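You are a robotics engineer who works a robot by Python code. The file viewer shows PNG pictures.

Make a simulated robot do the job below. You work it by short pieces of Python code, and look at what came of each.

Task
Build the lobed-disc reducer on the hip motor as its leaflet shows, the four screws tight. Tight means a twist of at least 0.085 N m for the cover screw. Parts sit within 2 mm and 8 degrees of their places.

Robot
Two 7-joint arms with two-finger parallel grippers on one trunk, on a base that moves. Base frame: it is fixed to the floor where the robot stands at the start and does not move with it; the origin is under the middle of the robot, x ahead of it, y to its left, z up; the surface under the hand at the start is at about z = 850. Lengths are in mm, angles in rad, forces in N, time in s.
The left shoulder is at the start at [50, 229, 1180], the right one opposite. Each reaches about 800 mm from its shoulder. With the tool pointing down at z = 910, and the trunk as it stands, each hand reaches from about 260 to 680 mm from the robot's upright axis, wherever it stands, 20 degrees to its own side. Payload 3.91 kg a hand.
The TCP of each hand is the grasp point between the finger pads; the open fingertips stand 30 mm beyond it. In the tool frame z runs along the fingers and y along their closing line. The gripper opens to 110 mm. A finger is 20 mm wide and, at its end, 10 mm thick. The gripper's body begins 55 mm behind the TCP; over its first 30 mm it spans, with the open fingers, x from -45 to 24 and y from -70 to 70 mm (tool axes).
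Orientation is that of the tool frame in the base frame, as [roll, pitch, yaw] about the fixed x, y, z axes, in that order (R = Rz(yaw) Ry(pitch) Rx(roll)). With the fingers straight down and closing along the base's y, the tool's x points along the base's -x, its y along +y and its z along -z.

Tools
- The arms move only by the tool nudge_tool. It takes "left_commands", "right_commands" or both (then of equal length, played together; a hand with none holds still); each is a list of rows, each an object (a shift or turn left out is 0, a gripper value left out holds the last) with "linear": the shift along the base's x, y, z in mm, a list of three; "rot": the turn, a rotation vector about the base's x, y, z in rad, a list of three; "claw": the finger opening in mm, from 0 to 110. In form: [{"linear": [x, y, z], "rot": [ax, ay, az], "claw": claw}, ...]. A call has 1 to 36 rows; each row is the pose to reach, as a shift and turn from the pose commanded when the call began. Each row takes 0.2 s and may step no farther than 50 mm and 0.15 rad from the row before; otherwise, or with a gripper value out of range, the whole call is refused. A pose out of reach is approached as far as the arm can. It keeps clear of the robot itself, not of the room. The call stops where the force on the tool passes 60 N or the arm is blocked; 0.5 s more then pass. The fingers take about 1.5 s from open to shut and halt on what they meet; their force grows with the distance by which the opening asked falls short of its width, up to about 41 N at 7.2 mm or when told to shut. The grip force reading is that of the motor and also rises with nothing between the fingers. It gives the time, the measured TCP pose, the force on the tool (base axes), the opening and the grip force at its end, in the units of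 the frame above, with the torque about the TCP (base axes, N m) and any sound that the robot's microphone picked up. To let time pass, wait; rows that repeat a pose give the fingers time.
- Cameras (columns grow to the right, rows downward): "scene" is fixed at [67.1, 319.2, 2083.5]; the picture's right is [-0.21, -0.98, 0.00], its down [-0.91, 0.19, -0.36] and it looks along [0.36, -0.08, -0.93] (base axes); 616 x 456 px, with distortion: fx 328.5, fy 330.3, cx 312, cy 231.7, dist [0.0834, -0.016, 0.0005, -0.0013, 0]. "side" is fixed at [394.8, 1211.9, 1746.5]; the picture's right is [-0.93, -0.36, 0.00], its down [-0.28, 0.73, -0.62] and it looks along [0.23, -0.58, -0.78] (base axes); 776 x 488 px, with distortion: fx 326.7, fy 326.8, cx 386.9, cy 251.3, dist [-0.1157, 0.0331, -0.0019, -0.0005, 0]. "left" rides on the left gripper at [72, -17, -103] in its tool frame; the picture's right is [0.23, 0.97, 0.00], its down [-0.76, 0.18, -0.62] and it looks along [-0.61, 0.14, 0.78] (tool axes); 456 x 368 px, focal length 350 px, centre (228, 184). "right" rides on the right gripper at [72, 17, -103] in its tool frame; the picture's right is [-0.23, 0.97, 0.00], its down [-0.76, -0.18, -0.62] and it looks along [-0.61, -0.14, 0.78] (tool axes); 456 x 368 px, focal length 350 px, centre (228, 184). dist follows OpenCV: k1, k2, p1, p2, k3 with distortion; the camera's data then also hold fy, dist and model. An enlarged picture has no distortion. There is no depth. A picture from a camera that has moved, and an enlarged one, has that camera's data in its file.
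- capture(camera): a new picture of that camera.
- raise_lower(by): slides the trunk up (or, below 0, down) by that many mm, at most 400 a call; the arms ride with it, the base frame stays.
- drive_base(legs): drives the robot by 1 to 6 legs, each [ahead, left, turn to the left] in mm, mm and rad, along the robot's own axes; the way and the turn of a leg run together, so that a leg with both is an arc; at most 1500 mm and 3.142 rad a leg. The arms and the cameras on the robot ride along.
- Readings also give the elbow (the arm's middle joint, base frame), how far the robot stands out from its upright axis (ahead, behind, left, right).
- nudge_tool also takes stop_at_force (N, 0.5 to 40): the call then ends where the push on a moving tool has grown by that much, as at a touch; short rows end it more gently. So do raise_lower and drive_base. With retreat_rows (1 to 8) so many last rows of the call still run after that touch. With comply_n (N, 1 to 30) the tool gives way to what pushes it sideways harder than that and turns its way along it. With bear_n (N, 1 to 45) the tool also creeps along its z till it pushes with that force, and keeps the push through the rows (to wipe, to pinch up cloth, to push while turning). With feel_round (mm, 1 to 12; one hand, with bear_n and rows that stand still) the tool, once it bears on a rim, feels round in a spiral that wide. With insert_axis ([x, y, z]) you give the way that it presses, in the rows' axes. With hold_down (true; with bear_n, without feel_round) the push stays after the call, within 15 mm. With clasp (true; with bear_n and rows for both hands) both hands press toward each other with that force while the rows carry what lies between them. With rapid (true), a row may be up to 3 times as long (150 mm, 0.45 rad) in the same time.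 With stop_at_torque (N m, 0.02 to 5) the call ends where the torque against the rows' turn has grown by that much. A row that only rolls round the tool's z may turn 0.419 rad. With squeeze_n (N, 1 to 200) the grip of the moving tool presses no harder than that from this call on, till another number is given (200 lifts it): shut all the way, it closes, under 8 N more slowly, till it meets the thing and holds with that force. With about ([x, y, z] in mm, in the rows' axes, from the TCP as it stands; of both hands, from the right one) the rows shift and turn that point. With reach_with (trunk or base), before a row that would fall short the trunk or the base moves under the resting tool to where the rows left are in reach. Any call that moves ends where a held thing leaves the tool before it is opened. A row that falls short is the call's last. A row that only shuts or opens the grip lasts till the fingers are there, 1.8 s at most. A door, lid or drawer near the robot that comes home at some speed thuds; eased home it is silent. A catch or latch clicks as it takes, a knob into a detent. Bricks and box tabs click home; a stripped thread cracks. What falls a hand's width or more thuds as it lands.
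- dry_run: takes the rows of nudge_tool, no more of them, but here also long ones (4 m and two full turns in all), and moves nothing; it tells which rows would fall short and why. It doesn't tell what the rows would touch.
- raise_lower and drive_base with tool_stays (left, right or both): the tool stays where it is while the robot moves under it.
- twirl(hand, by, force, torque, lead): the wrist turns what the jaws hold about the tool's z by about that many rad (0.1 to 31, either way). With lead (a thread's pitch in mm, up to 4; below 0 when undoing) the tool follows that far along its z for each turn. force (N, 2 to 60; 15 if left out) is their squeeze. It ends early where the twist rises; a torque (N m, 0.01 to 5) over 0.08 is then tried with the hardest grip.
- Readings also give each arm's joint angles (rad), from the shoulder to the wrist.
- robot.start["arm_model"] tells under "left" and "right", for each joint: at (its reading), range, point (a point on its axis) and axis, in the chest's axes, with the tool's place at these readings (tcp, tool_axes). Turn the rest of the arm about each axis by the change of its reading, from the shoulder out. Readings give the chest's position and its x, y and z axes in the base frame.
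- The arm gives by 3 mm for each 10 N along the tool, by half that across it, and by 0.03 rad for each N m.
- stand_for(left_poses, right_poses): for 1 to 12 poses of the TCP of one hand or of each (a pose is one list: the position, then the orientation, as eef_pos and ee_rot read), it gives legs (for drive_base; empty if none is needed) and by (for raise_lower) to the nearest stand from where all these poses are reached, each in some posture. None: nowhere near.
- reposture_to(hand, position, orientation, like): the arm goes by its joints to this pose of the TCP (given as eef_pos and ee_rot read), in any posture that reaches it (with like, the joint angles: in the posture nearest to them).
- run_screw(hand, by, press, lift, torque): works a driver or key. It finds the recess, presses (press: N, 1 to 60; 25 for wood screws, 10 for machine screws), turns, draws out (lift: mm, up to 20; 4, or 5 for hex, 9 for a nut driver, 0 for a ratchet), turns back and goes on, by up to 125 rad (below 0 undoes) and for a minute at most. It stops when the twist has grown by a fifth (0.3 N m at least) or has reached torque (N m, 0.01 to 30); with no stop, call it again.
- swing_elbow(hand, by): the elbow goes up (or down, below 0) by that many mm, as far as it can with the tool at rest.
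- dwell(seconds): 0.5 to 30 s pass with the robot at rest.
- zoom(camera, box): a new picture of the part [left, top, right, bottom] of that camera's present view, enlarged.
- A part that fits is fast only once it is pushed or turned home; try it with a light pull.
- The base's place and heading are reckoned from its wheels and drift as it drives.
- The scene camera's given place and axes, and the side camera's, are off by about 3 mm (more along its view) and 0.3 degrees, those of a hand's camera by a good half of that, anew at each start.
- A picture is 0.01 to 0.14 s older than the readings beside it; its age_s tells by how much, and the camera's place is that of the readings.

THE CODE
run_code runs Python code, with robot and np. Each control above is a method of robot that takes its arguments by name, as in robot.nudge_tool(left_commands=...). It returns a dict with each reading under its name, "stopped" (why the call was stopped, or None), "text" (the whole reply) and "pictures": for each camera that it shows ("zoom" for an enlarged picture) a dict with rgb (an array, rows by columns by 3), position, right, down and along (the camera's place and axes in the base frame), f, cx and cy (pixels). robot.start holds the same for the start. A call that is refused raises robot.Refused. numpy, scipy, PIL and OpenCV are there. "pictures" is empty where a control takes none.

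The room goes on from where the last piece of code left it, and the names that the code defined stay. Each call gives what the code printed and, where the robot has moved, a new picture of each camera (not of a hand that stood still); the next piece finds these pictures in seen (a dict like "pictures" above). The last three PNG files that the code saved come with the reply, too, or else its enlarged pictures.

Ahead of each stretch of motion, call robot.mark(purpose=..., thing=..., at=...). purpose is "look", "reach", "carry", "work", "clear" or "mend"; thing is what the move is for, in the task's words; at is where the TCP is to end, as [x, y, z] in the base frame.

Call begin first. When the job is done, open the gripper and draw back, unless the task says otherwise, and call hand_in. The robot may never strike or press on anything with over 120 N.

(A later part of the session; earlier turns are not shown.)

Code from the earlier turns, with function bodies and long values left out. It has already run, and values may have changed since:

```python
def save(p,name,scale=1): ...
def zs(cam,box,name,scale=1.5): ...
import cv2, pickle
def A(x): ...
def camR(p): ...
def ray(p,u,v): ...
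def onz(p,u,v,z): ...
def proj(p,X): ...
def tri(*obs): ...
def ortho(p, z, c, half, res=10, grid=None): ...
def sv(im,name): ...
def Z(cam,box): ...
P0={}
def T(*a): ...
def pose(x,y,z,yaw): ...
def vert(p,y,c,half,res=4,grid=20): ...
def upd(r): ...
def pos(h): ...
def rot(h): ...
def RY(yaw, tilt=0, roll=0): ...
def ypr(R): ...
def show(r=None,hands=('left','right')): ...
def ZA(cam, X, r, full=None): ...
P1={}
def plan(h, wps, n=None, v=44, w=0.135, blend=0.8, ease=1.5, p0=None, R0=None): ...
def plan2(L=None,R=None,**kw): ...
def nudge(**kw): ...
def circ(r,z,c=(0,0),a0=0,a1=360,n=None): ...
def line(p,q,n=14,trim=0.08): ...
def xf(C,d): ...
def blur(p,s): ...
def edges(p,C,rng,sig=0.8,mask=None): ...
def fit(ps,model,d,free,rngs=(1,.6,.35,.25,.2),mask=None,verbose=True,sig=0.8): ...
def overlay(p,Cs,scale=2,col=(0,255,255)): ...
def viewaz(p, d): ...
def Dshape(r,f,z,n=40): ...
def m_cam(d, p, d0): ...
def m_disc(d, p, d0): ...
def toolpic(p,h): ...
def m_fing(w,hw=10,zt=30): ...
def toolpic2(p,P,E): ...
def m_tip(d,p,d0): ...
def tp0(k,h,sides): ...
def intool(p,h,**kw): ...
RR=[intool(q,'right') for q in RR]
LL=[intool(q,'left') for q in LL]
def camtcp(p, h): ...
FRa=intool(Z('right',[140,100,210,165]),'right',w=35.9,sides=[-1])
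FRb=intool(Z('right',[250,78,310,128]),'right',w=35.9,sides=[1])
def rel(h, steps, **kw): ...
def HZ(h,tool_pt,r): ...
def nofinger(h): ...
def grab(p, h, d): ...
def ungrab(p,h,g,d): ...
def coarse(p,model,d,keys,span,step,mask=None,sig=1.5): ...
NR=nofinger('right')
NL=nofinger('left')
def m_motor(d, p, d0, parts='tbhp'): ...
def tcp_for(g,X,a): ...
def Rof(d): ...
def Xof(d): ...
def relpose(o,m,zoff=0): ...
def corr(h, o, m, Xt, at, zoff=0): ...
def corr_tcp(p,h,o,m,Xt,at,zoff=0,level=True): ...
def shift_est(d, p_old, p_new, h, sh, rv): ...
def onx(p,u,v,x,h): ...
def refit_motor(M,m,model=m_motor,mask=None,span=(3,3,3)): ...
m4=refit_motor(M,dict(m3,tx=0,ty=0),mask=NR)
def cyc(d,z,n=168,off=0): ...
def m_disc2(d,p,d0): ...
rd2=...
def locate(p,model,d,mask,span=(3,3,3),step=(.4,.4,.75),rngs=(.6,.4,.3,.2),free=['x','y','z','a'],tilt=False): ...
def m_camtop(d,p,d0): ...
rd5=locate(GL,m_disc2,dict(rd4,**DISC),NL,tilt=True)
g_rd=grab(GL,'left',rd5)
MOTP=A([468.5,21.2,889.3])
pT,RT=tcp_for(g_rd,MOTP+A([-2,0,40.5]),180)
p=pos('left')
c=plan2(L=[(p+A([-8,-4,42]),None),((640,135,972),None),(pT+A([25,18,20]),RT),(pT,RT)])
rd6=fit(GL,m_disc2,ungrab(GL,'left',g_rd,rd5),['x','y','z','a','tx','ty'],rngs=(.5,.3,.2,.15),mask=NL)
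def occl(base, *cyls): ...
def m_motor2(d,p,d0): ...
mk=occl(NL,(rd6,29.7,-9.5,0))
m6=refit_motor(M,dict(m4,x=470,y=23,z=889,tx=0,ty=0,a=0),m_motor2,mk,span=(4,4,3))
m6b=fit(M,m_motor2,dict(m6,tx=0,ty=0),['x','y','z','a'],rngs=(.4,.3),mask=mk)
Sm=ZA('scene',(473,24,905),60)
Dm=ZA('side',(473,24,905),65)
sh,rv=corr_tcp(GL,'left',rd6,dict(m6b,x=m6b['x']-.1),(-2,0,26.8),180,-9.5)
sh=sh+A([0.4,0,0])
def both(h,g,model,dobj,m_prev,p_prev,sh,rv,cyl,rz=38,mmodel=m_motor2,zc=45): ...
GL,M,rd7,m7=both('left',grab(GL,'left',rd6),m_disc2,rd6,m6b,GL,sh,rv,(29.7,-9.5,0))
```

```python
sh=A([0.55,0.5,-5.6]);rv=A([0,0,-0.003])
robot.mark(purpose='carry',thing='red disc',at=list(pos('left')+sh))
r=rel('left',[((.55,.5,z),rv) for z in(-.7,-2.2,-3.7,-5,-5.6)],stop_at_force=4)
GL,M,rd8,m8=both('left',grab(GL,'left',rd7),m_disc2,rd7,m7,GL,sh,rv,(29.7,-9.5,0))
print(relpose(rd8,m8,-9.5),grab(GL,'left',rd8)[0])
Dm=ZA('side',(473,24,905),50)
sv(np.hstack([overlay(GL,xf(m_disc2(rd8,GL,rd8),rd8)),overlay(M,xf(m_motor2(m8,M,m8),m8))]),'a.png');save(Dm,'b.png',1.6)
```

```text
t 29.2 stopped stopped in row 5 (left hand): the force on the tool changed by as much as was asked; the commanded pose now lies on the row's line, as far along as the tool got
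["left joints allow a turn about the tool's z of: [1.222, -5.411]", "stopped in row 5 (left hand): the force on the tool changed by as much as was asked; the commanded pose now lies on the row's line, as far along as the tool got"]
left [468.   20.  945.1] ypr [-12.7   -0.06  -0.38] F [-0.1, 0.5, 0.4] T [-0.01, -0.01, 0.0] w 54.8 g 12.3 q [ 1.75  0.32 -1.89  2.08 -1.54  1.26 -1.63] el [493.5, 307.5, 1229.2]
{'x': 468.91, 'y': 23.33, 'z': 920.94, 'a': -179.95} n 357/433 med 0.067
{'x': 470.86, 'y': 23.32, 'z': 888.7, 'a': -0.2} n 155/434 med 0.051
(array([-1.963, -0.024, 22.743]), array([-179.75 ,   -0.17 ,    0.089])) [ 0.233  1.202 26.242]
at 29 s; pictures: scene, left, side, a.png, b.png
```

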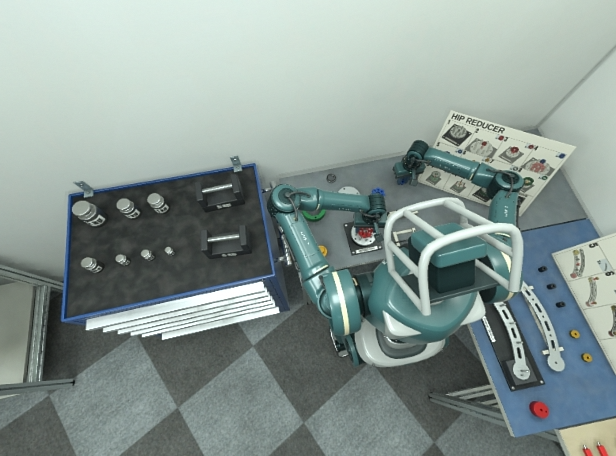

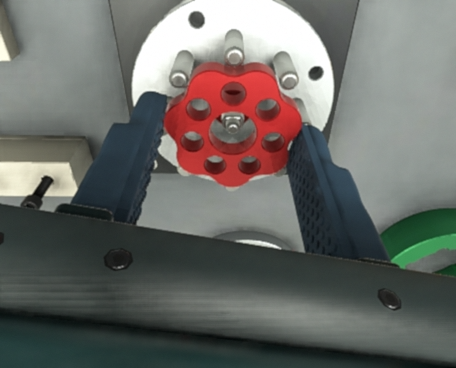

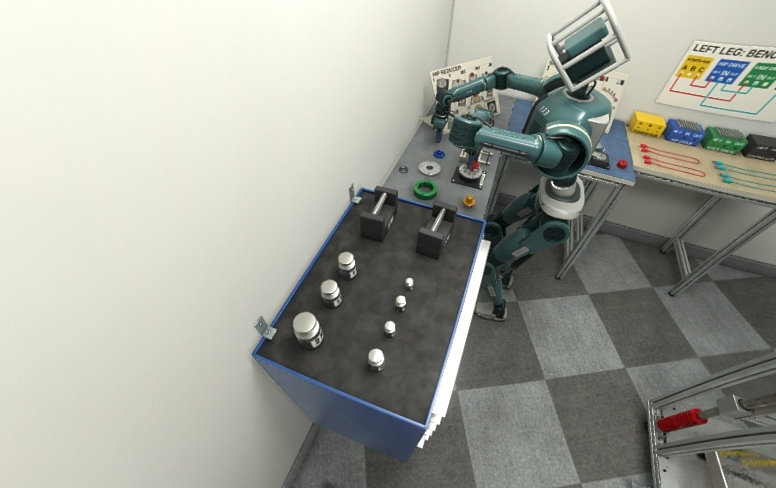

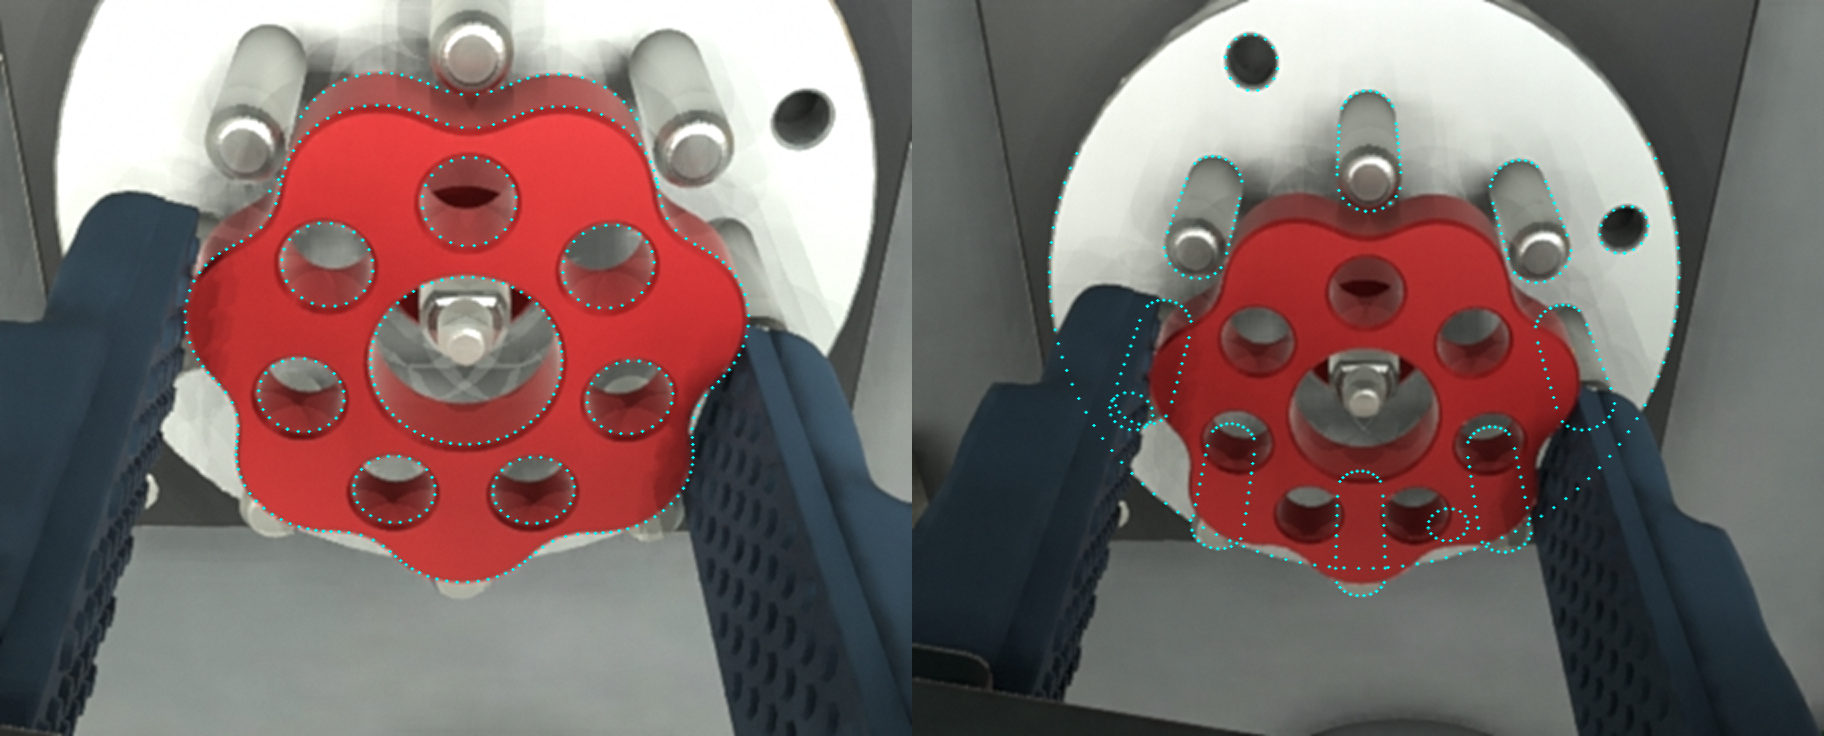

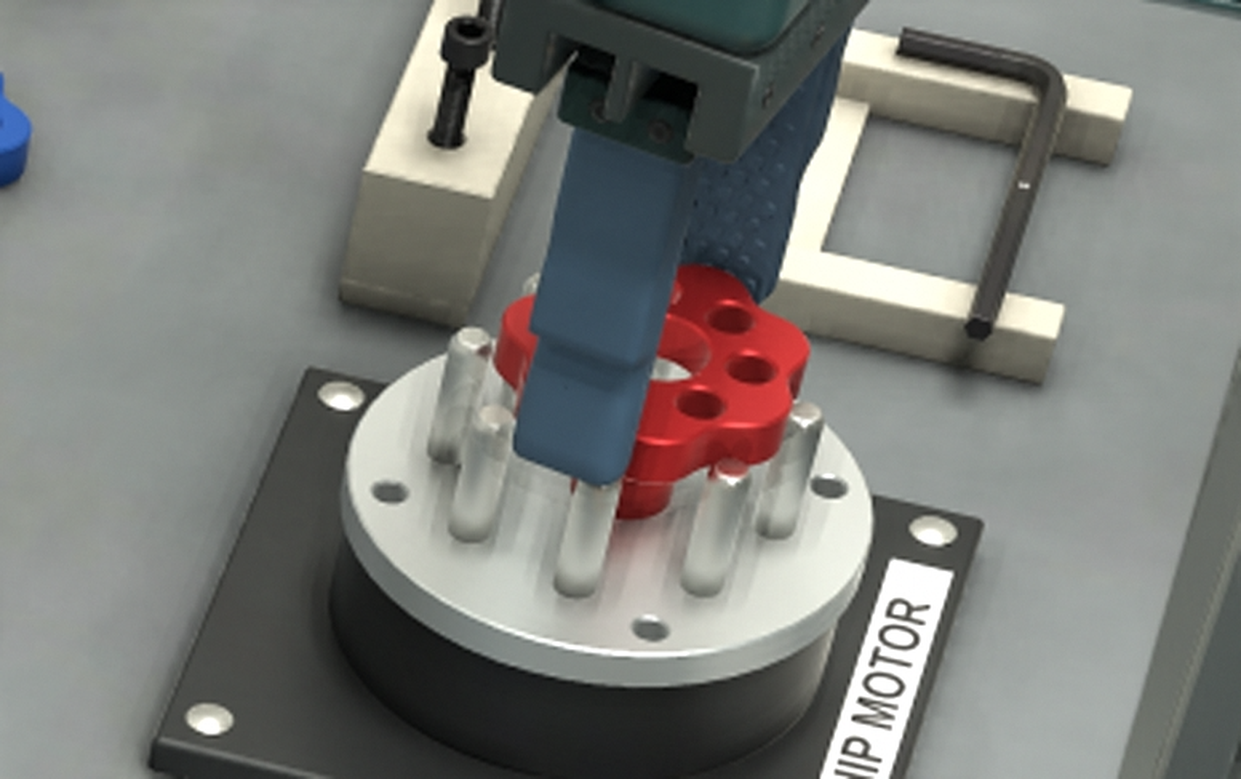

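```python
def zaxis(p,u,v,m,xy):
    o,d=ray(p,u,v);c=Xof(m)+Rof(m).apply([xy[0],xy[1],0]);t=np.dot(c[:2]-o[:2],d[:2])/np.dot(d[:2],d[:2]);X=o+t*d
    return round(X[2]-m['z'],2),round(float(np.linalg.norm(X[:2]-c[:2])),2)
print(zaxis(GL,471/2,53/2,m8,(-31.4,0)),zaxis(GL,245/2,145/2,m8,(-22.2,-22.2)),zaxis(GL,697/2,151/2,m8,(-22.2,22.2)),'pilot',zaxis(GL,464/2,343/2,m8,(0,0)))
tp,tR=camtcp(GL,'left');print('fingertips over face',tp[2]-30-m8['z'])
```

```text
(np.float64(24.06), 0.08) (np.float64(24.41), 0.05) (np.float64(24.75), 0.27) pilot (np.float64(23.83), 0.16)
fingertips over face 28.491131342932817
at 29 s; pictures: none, as the robot has not moved
```

```python
def front(q,s,w,x=10,res=20):
    yy=(np.arange(20*res)+.5)/res-4;zz=40-(np.arange(44*res)+.5)/res
    X=np.zeros((len(zz),len(yy),3));X[...,0]=x;X[...,1]=s*(w/2+yy[None,:]);X[...,2]=zz[:,None]
    uv=proj(q,X).astype(np.float32)-.5
    im=cv2.remap(q['rgb'].astype(np.uint8),uv[...,0],uv[...,1],cv2.INTER_CUBIC).copy()
    im=(255*(im/255.)**.6).astype(np.uint8)
    for y in range(-2,16,2): cv2.line(im,((y+4)*res,0),((y+4)*res,60 if y else 900),(255,0,255),1)
    for z in (20,30): cv2.line(im,(0,(40-z)*res),(400,(40-z)*res),(255,0,255),1)
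    cv2.putText(im,'%d %.1f'%(s,w),(150,90),0,.8,(255,255,0),2);return im
Ln1=intool(Z('left',[100,80,200,170]),'left');Ln2=intool(Z('left',[280,110,380,200]),'left')
L110=intool(P1['left'],'left')
sv(np.hstack([front(LL[2],-1,110.1),front(L110,-1,110.1),front(LL[0],-1,75.8),front(Ln1,-1,54.8)]),'a.png')
sv(np.hstack([front(L110,1,110.1),front(LL[1],1,75.8),front(Ln2,1,54.8)]),'b.png')
Rn=intool(Z('right',[150,80,310,200]),'right')
sv(np.hstack([front(RR[1],1,109.8),front(FRb,1,35.9),front(Rn,1,18.1),front(RR[2],-1,109.8),front(FRa,-1,35.9)]),'c.png')
```

```text
at 29 s; pictures: a.png, b.png, c.png
```

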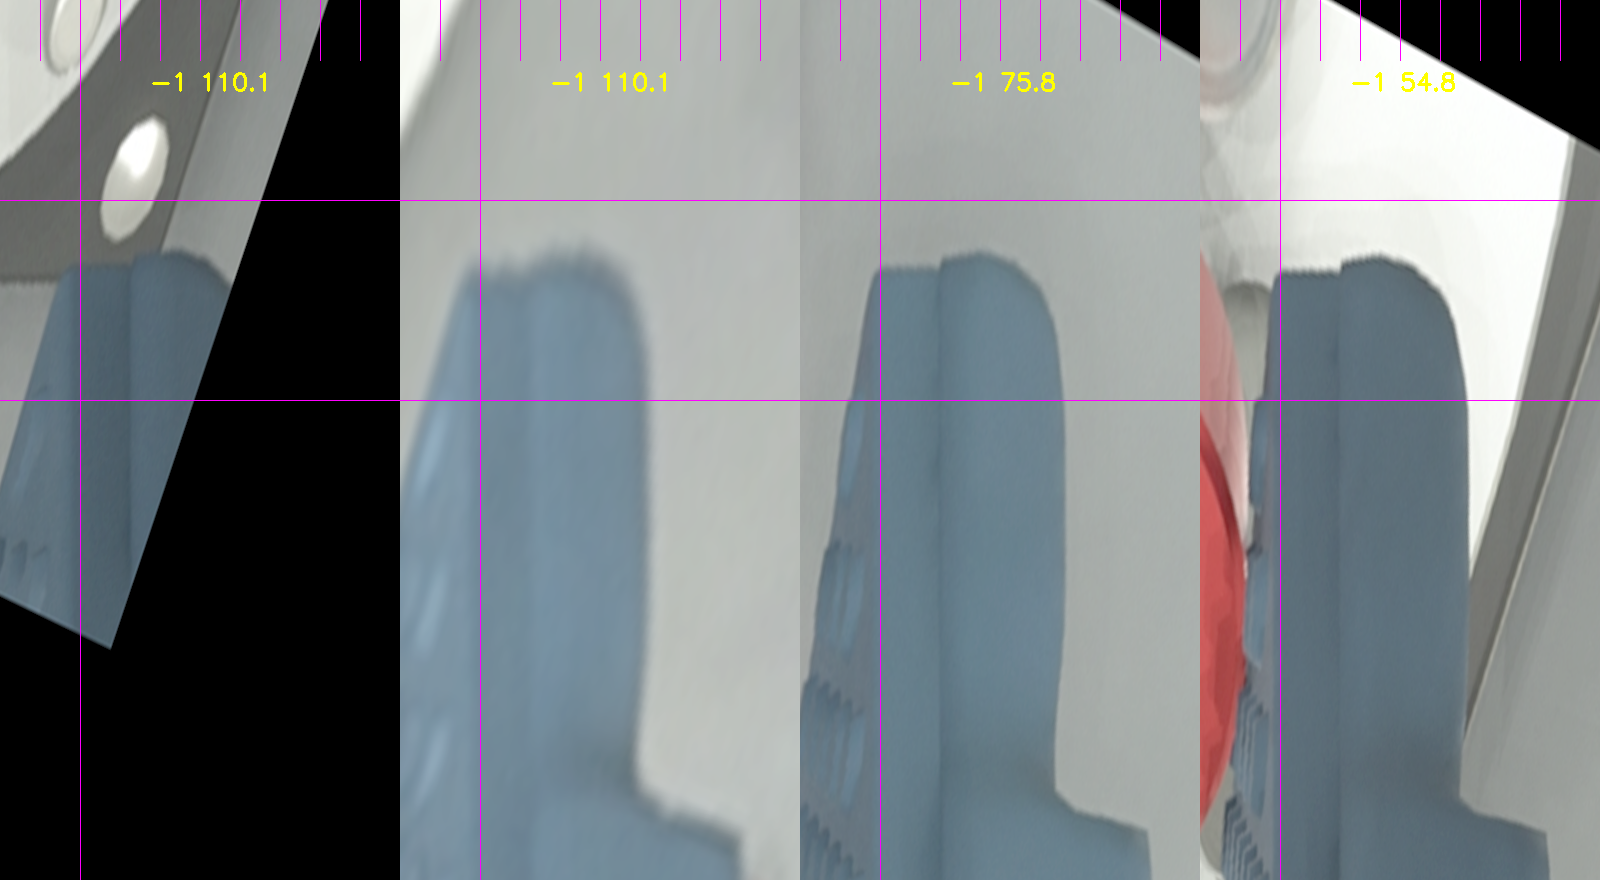

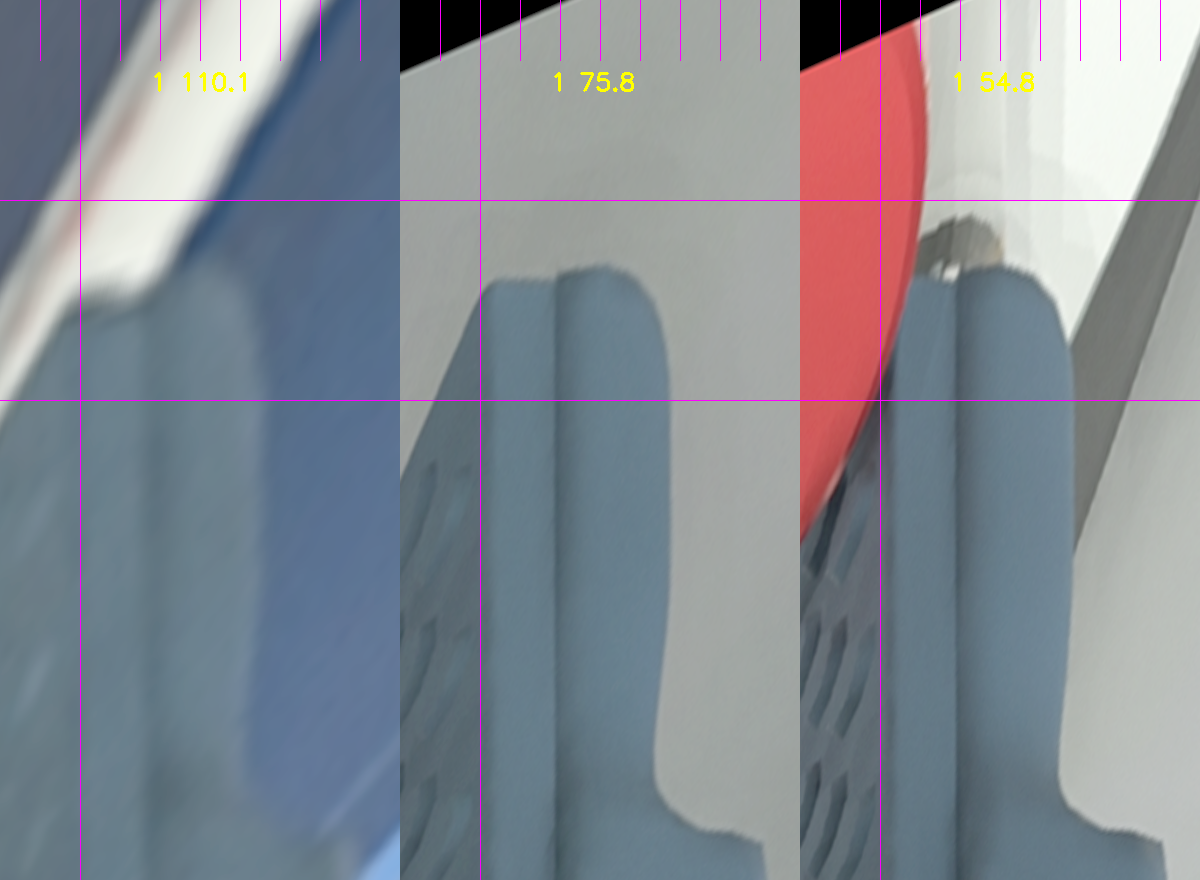

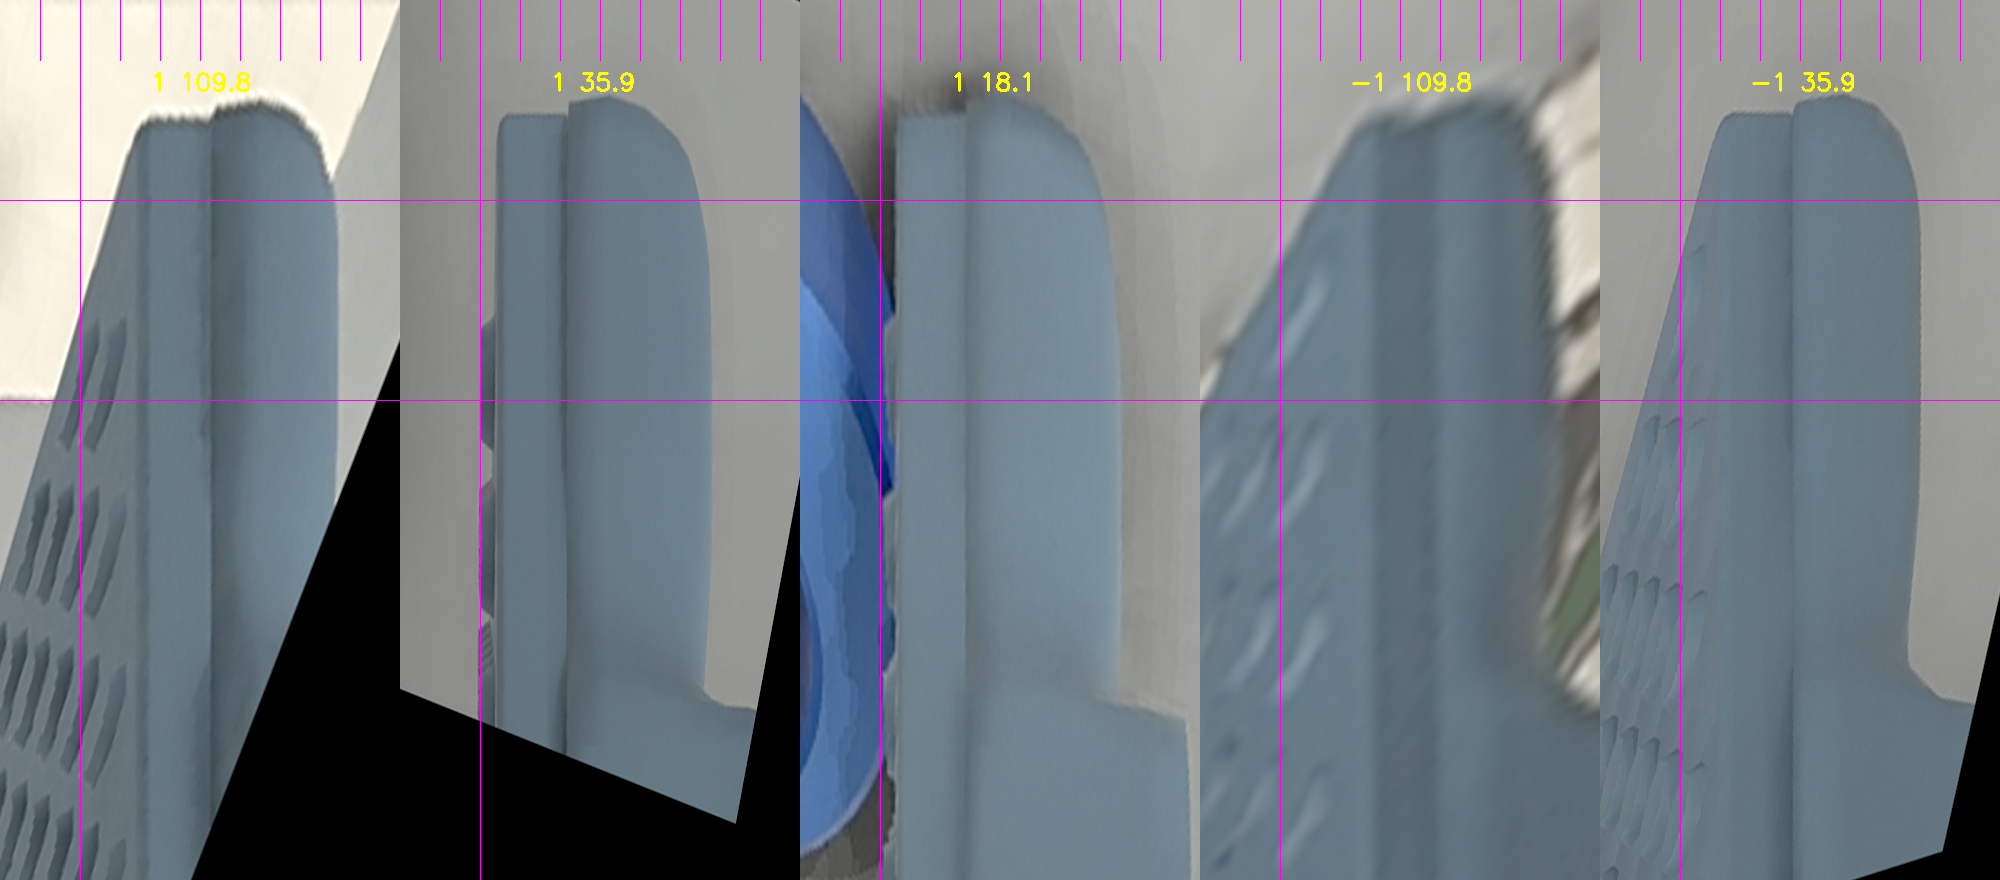

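```python
Sm=ZA('scene',(473,24,905),50)
def reframe(p,m_in_p,m_ref):
    # re-express picture p so that the motor as fitted in it coincides with m_ref
    dR=Rof(m_ref)*Rof(m_in_p).inv();q=dict(p)
    q['position']=Xof(m_ref)+dR.apply(A(p['position'])-Xof(m_in_p))
    for k in('right','down','along'): q[k]=dR.apply(A(p[k]))
    return q
def toolmask(tp,tR,w):
    def m(p,C,uv):
        o=tR.inv().apply(A(p['position'])-tp);X=tR.inv().apply(C[:,:3]-tp);dd=X-o;ok=np.ones(len(X),bool);boxes=[]
        for s in(-1,1):
            for (y1,z0,z1,hw) in((11.5,2,31,11.5),(18,-60,5,13)):
                ys=sorted([s*(w/2-0.6),s*(w/2+y1)]);boxes.append((A([-hw,ys[0],z0]),A([hw,ys[1],z1])))
        boxes+=[(A([-27,-72,-110]),A([27,72,-53])),(A([20,-40,-140]),A([100,40,-85]))]
        for lo,hi in boxes:
            t0=(lo-o)/dd;t1=(hi-o)/dd;tn=np.minimum(t0,t1).max(1);tf=np.maximum(t0,t1).min(1);ok&=~((tn<tf)&(tn<1.0)&(tf>0))
        return ok
    return m
TM=toolmask(tp,tR,54.8)
def m_face(d,p,d0):
    az=viewaz(p,d0);o=[circ(d['Ro'],-.5,(0,0),az+70,az+290,80)]
    for k in range(4):
        a=np.radians(22.5+90*k);o.append(circ(d['rs'],0,(d['Rs']*np.cos(a),d['Rs']*np.sin(a)),n=20))
    return np.vstack(o+[m_motor(d,p,d0,'bp')])
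ims=[]
for p,x0 in((Dm,(472.3,22.5)),(Sm,(476,25.3))):
    mm=dict(m8,x=x0[0],y=x0[1],z=886,a=0,tx=0,ty=0)
    mm=coarse(p,m_face,mm,['x','y'],(6,6),(.4,.4));q=reframe(p,mm,m8)
    mk=occl(TM,(rd8,29.7,-9.5,0))
    mm=fit(q,m_face,m8,['x','y','a'],rngs=(1,.8,.6),mask=mk);q=reframe(q,mm,m8)
    def m_disc3(d,p,d0):
        az=np.radians(viewaz(p,d0));C0=cyc(d0,0);nrm=np.stack([C0[:,4],-C0[:,3]],1)@A([np.cos(az),np.sin(az)])
        return np.vstack([cyc(d,-d['c'])[nrm<.1],cyc(d,-d['H']+d['c'])[nrm>.3],m_disc(d,p,d0)])
    dd=fit(q,m_disc3,rd8,['x','y'],rngs=(1,.8,.6),mask=TM);print(relpose(dd,m8,-9.5)[0],'view',(Xof(m8)-q['position'])/(q['position'][2]-m8['z']))
    ims.append(overlay(q,[xf(m_disc3(rd8,q,rd8),rd8),xf(m_face(m8,q,m8),m8)],1.6))
sv(ims[0],'a.png');sv(ims[1],'b.png')
```

```text
{'x': 470.48, 'y': 22.86, 'a': -0.81} n 151/368 med 0.148
{'x': 469.81, 'y': 22.95} n 147/387 med 0.140
[-1.06  -0.394 22.743] view [ 0.099 -1.377 -1.   ]
{'x': 470.7, 'y': 23.03, 'a': -0.44} n 53/368 med 0.108
{'x': 469.04, 'y': 23.1} n 8/386 med 0.008
[-1.829 -0.248 22.743] view [ 0.342 -0.246 -1.   ]
at 29 s; pictures: a.png, b.png
```

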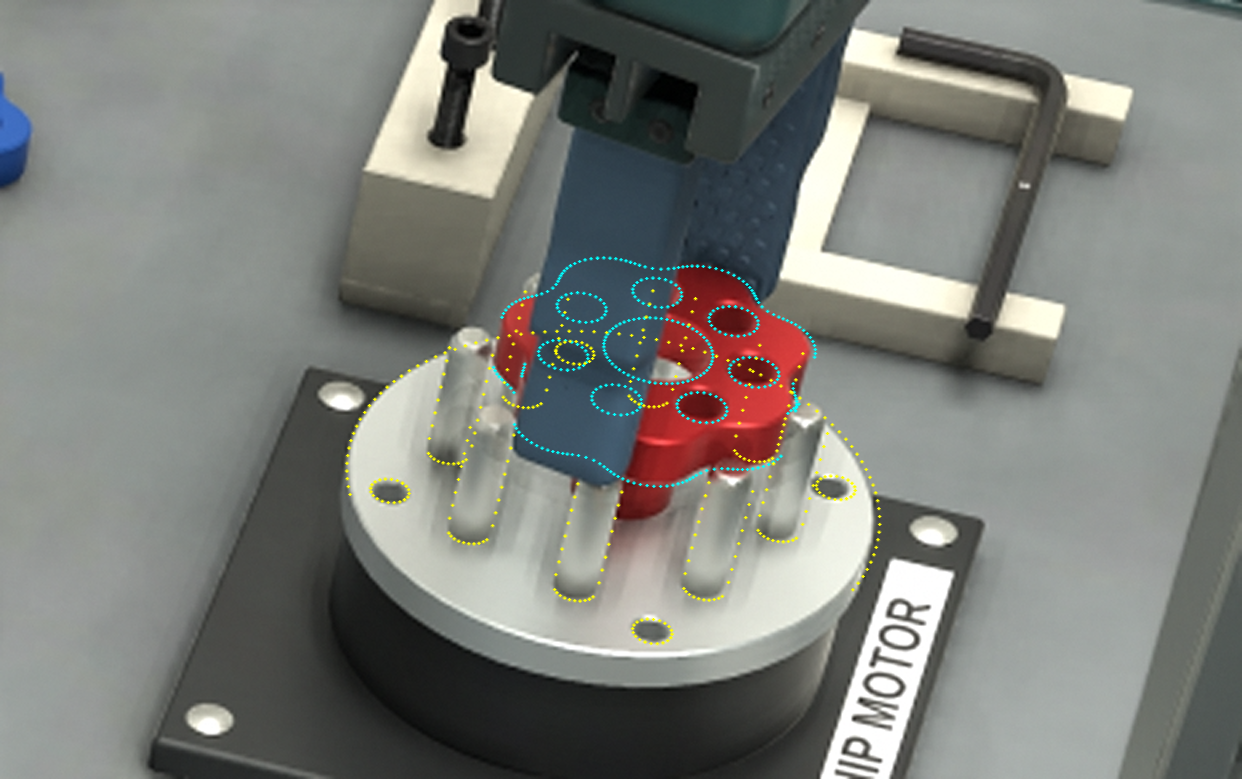

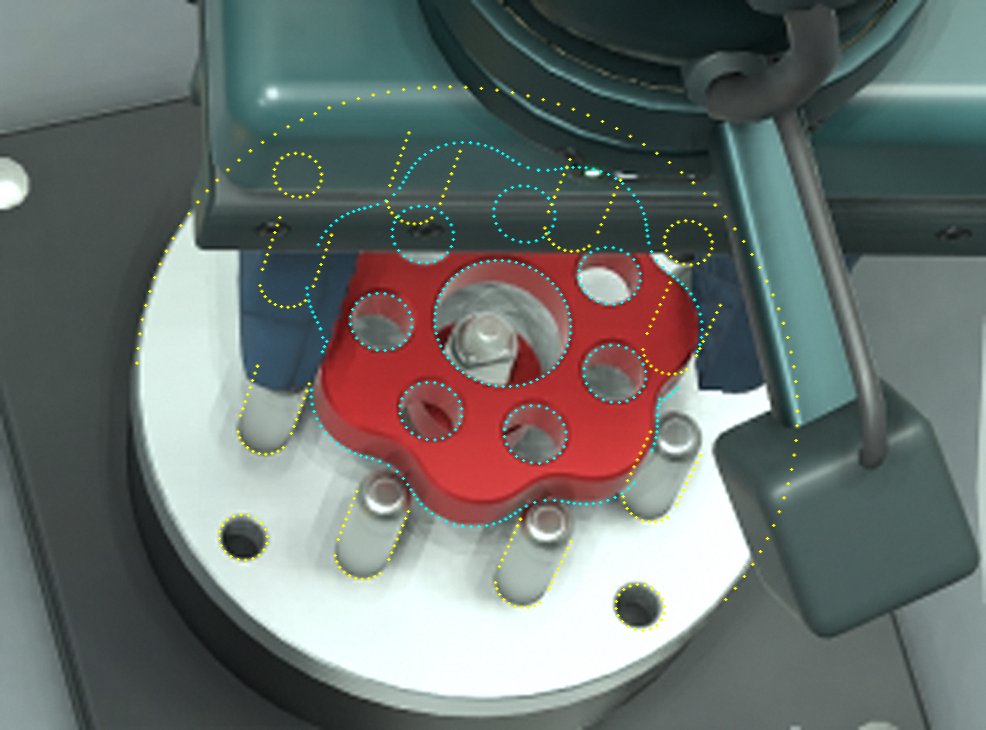

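```python
def m_holes4(d,p,d0):
    o=[]
    for k in range(4):
        a=np.radians(d.get('h0',22.5)+90*k);o.append(circ(d['rs'],d.get('zh',0),(d['Rs']*np.cos(a),d['Rs']*np.sin(a)),n=24))
    return np.vstack(o)
def m_rim(d,p,d0):
    az=viewaz(p,d0);return np.vstack([m_holes4(d,p,d0),circ(d['Ro'],-.5,(0,0),az+85,az+275,80)])
for nm,p,x0 in(('side',P0['Dmot'],(472,24)),('scene',P1['Smot'],(475,26))):
    mm=coarse(p,m_face,dict(m8,x=x0[0],y=x0[1],z=888,a=0,tx=0,ty=0,Rs=41.6,Rp=31.1,Ro=49),['x','y'],(7,7),(.4,.4))
    mm=fit(p,m_face,mm,['x','y','a','Rs','Rp','Ro','rs','rp'],rngs=(1,.8,.6))
for nm,p,d in(('side red',P0['Dring'],dict(rd2,x=729,y=202)),('scene red',P0['Sring'],dict(rd2,x=732,y=201.5)),('scene blue',P1['Sbdisc'],dict(rd2,x=640,y=-85,a=86.5,ph=180/7)),('side blue',P0['Dcams'],dict(rd2,x=637,y=-82.5,a=86.5,ph=180/7))):
    d=coarse(p,m_disc2,d,['x','y'],(6,6),(.4,.4));print(nm,end=' ');d=fit(p,m_disc2,d,['x','y','a','Rh','rb','rh','ro'],rngs=(1,.8,.6,.5))
for nm,p,d in(('side cover',P0['Dring'],dict(x=650,y=38,z=858,a=11.5)),('scene cover',P1['Scov'],dict(x=653,y=39,z=858,a=11.5)),('side ring',P0['Dring'],dict(x=624,y=194,z=875,a=-2)),('scene ring',P1['Sring'],dict(x=626,y=194,z=875,a=-2)),
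   ('left cover',P1['Lcov'],dict(x=650,y=37,z=858,a=11.5)),('left ring',P1['Lring'],dict(x=624,y=192,z=875,a=-2))):
    d=dict(d,h0=0,Rs=41.8,rs=3.6,Ro=49);d=coarse(p,m_rim,d,['x','y'],(6,6),(.4,.4));print(nm,end=' ');d=fit(p,m_rim,d,['x','y','a','Rs','rs','Ro'],rngs=(1,.8,.6,.5))
```

```text
{'x': 471.42, 'y': 28.84, 'a': -0.09, 'Rs': 41.38, 'Rp': 30.87, 'Ro': 48.79, 'rs': 3.3, 'rp': 3.91} n 319/368 med 0.074
{'x': 475.54, 'y': 25.33, 'a': 0.05, 'Rs': 41.68, 'Rp': 31.13, 'Ro': 49.04, 'rs': 3.43, 'rp': 3.97} n 368/368 med 0.039
side red {'x': 726.83, 'y': 202.04, 'a': 189.88, 'Rh': 17.44, 'rb': 9.71, 'rh': 4.37, 'ro': 4.78} n 430/445 med 0.086
scene red {'x': 732.52, 'y': 201.24, 'a': 189.99, 'Rh': 17.57, 'rb': 9.8, 'rh': 4.63, 'ro': 4.56} n 444/444 med 0.056
scene blue {'x': 643.08, 'y': -86.23, 'a': 86.33, 'Rh': 17.56, 'rb': 9.91, 'rh': 4.62, 'ro': 4.64} n 430/444 med 0.057
side blue {'x': 637.57, 'y': -82.56, 'a': 86.3, 'Rh': 17.42, 'rb': 9.66, 'rh': 4.3, 'ro': 4.78} n 434/438 med 0.093
side cover {'x': 648.48, 'y': 39.08, 'a': 11.91, 'Rs': 41.43, 'rs': 3.61, 'Ro': 48.84} n 154/176 med 0.066
scene cover {'x': 654.55, 'y': 38.22, 'a': 11.98, 'Rs': 41.7, 'rs': 3.87, 'Ro': 48.97} n 156/176 med 0.042
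side ring {'x': 621.55, 'y': 194.44, 'a': -1.97, 'Rs': 41.34, 'rs': 3.24, 'Ro': 49.08} n 175/176 med 0.081
scene ring {'x': 626.28, 'y': 193.28, 'a': -1.89, 'Rs': 41.77, 'rs': 3.47, 'Ro': 49.58} n 165/176 med 0.100
left cover {'x': 649.77, 'y': 36.74, 'a': 11.69, 'Rs': 41.91, 'rs': 3.84, 'Ro': 49.16} n 164/176 med 0.047
left ring {'x': 622.53, 'y': 191.87, 'a': -2.19, 'Rs': 41.83, 'rs': 3.5, 'Ro': 49.76} n 145/176 med 0.100
at 29 s; pictures: none, as the robot has not moved
```

```python
k=41.65/42
MOT=dict(Rp=31.12,rp=3.98,Hp=25.2,cp=.8,Rs=41.65,rs=3.55,Ro=49.03)
kd=17.545/17.67
DISC=dict(Rh=17.545,rb=9.86*kd,rh=4.47*kd,Rp=31.1,ro=31.1-26.97*kd,e=1.99,H=9.42,c=.5)
CAM=dict(R=9.53,r=5.2,f=3.7,e=1.99,c=0.6,co=0.6,ch=0.62,H=9.98)
def rescale(p,d,new,key):
    s=new[key]/d[key];o=A(p['position']);X=o+(Xof(d)-o)*s;return dict(d,**new,x=X[0],y=X[1],z=X[2])
rd9=fit(GL,m_disc2,rescale(GL,rd8,DISC,'Rh'),['x','y','z','a'],rngs=(.3,.2,.15),mask=NL)
m9=fit(M,m_motor2,rescale(M,m8,MOT,'Rs'),['x','y','z','a'],rngs=(.4,.3),mask=occl(NL,(rd9,29.7,-9.5,0)))
print('hand',relpose(rd9,m9,-9.42),grab(GL,'left',rd9)[0],DISC)
ims=[]
for p,x0,zz in((Dm,(472.0,21.5),882.5),(Sm,(475.5,25.3),888)):
    mm=dict(m9,x=x0[0],y=x0[1],z=zz,a=0,tx=0,ty=0)
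    mm=coarse(p,m_face,mm,['x','y'],(5,5),(.4,.4));q=reframe(p,mm,m9)
    tmk=TM if p is Dm else (lambda p,C,uv:(uv[:,1]>165)&(uv[:,0]<440)&~((uv[:,0]>145)&(uv[:,0]<215)&(uv[:,1]<250)))
    mm=fit(q,m_face,m9,['x','y','a'],rngs=(1,.8,.6),mask=occl(tmk,(rd9,29.7,-9.5,0)));q=reframe(q,mm,m9)
    dd=fit(q,m_disc3,rd9,['x','y'],rngs=(1,.8,.6),mask=tmk);print(relpose(dd,m9,-9.42)[0])
    ims.append(overlay(q,[xf(m_disc3(rd9,q,rd9),rd9),xf(m_face(m9,q,m9),m9)],1.6))
sv(ims[0],'a.png');sv(ims[1],'b.png')
```

```text
{'x': 467.94, 'y': 23.3, 'z': 922.61, 'a': -179.95} n 353/433 med 0.065
{'x': 470.2, 'y': 23.3, 'z': 890.05, 'a': -0.2} n 152/434 med 0.049
hand (array([-2.283, -0.035, 23.137]), array([-179.753,   -0.17 ,    0.089])) [ 1.176  0.952 24.57 ] {'Rh': 17.545, 'rb': 9.790249009620826, 'rh': 4.438378607809847, 'Rp': 31.1, 'ro': 4.320789473684215, 'e': 1.99, 'H': 9.42, 'c': 0.5}
{'x': 470.37, 'y': 22.88, 'a': -0.26} n 206/368 med 0.082
{'x': 468.11, 'y': 23.16} n 160/387 med 0.086
[-2.108 -0.174 23.137]
{'x': 470.13, 'y': 23.21, 'a': -0.17} n 126/368 med 0.064
{'x': 468.11, 'y': 23.17} n 244/385 med 0.087
[-2.112 -0.163 23.137]
at 29 s; pictures: a.png, b.png
```

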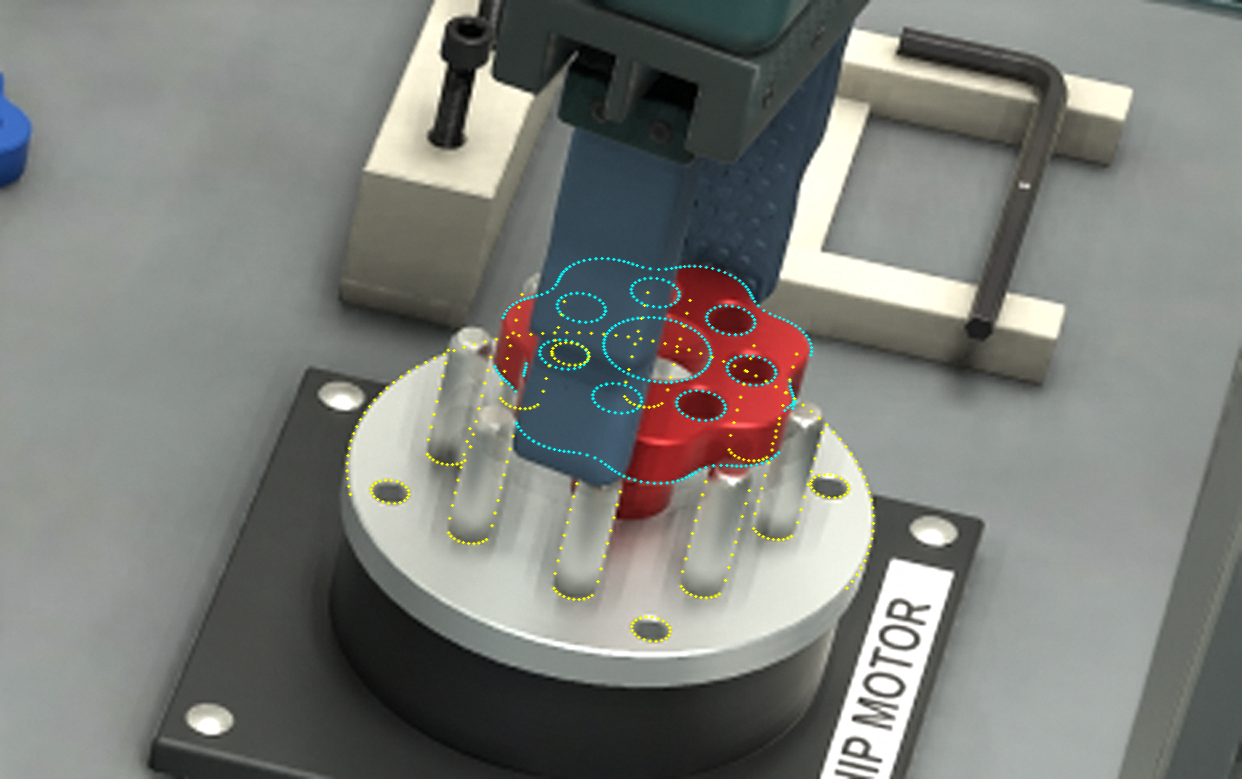

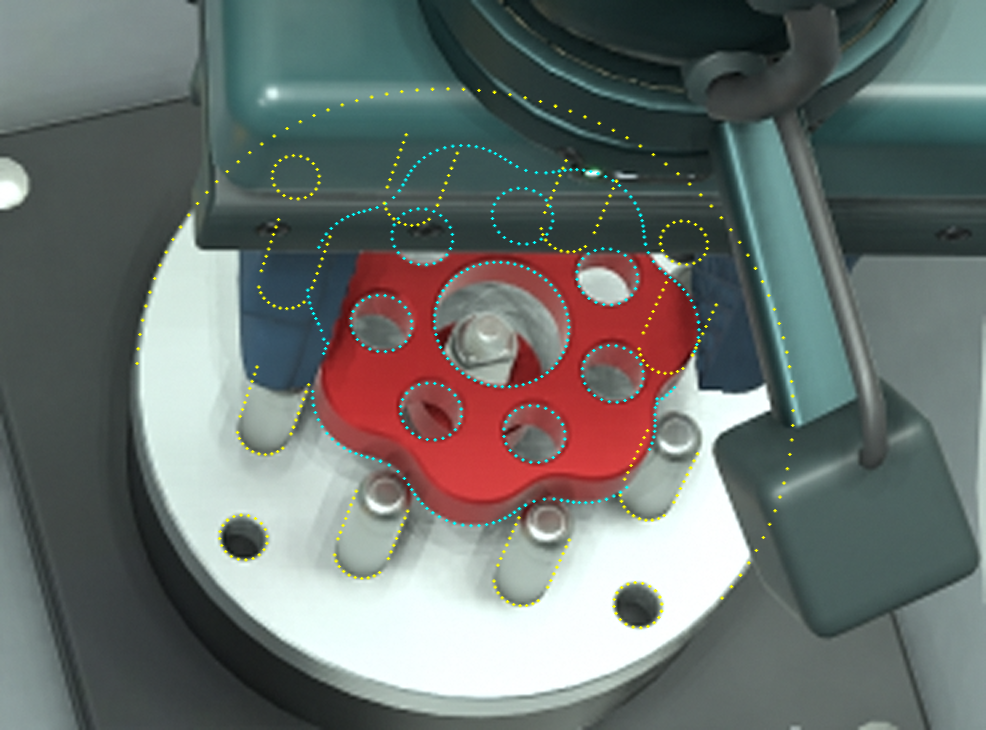

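```python
robot.mark(purpose='carry',thing='red disc',at=list(pos('left')))
r=rel('left',[((0,0,0),None,62)])
M=HZ('left',(6,0,42),48);Dm=ZA('side',(473,24,900),50)
save(M,'a.png',2.5);save(Dm,'b.png',1.6)
```

```text
t 29.8 stopped None
["left joints allow a turn about the tool's z of: [1.222, -5.411]"]
left [467.9  19.9 945.1] ypr [-13.21  -0.06  -0.26] F [0.6, -0.3, 0.3] T [-0.02, 0.02, -0.01] w 61.5 g 0.0 q [ 1.75  0.32 -1.89  2.08 -1.54  1.26 -1.64] el [493.5, 307.5, 1229.2]
at 30 s; pictures: scene, left, side, a.png, b.png
```

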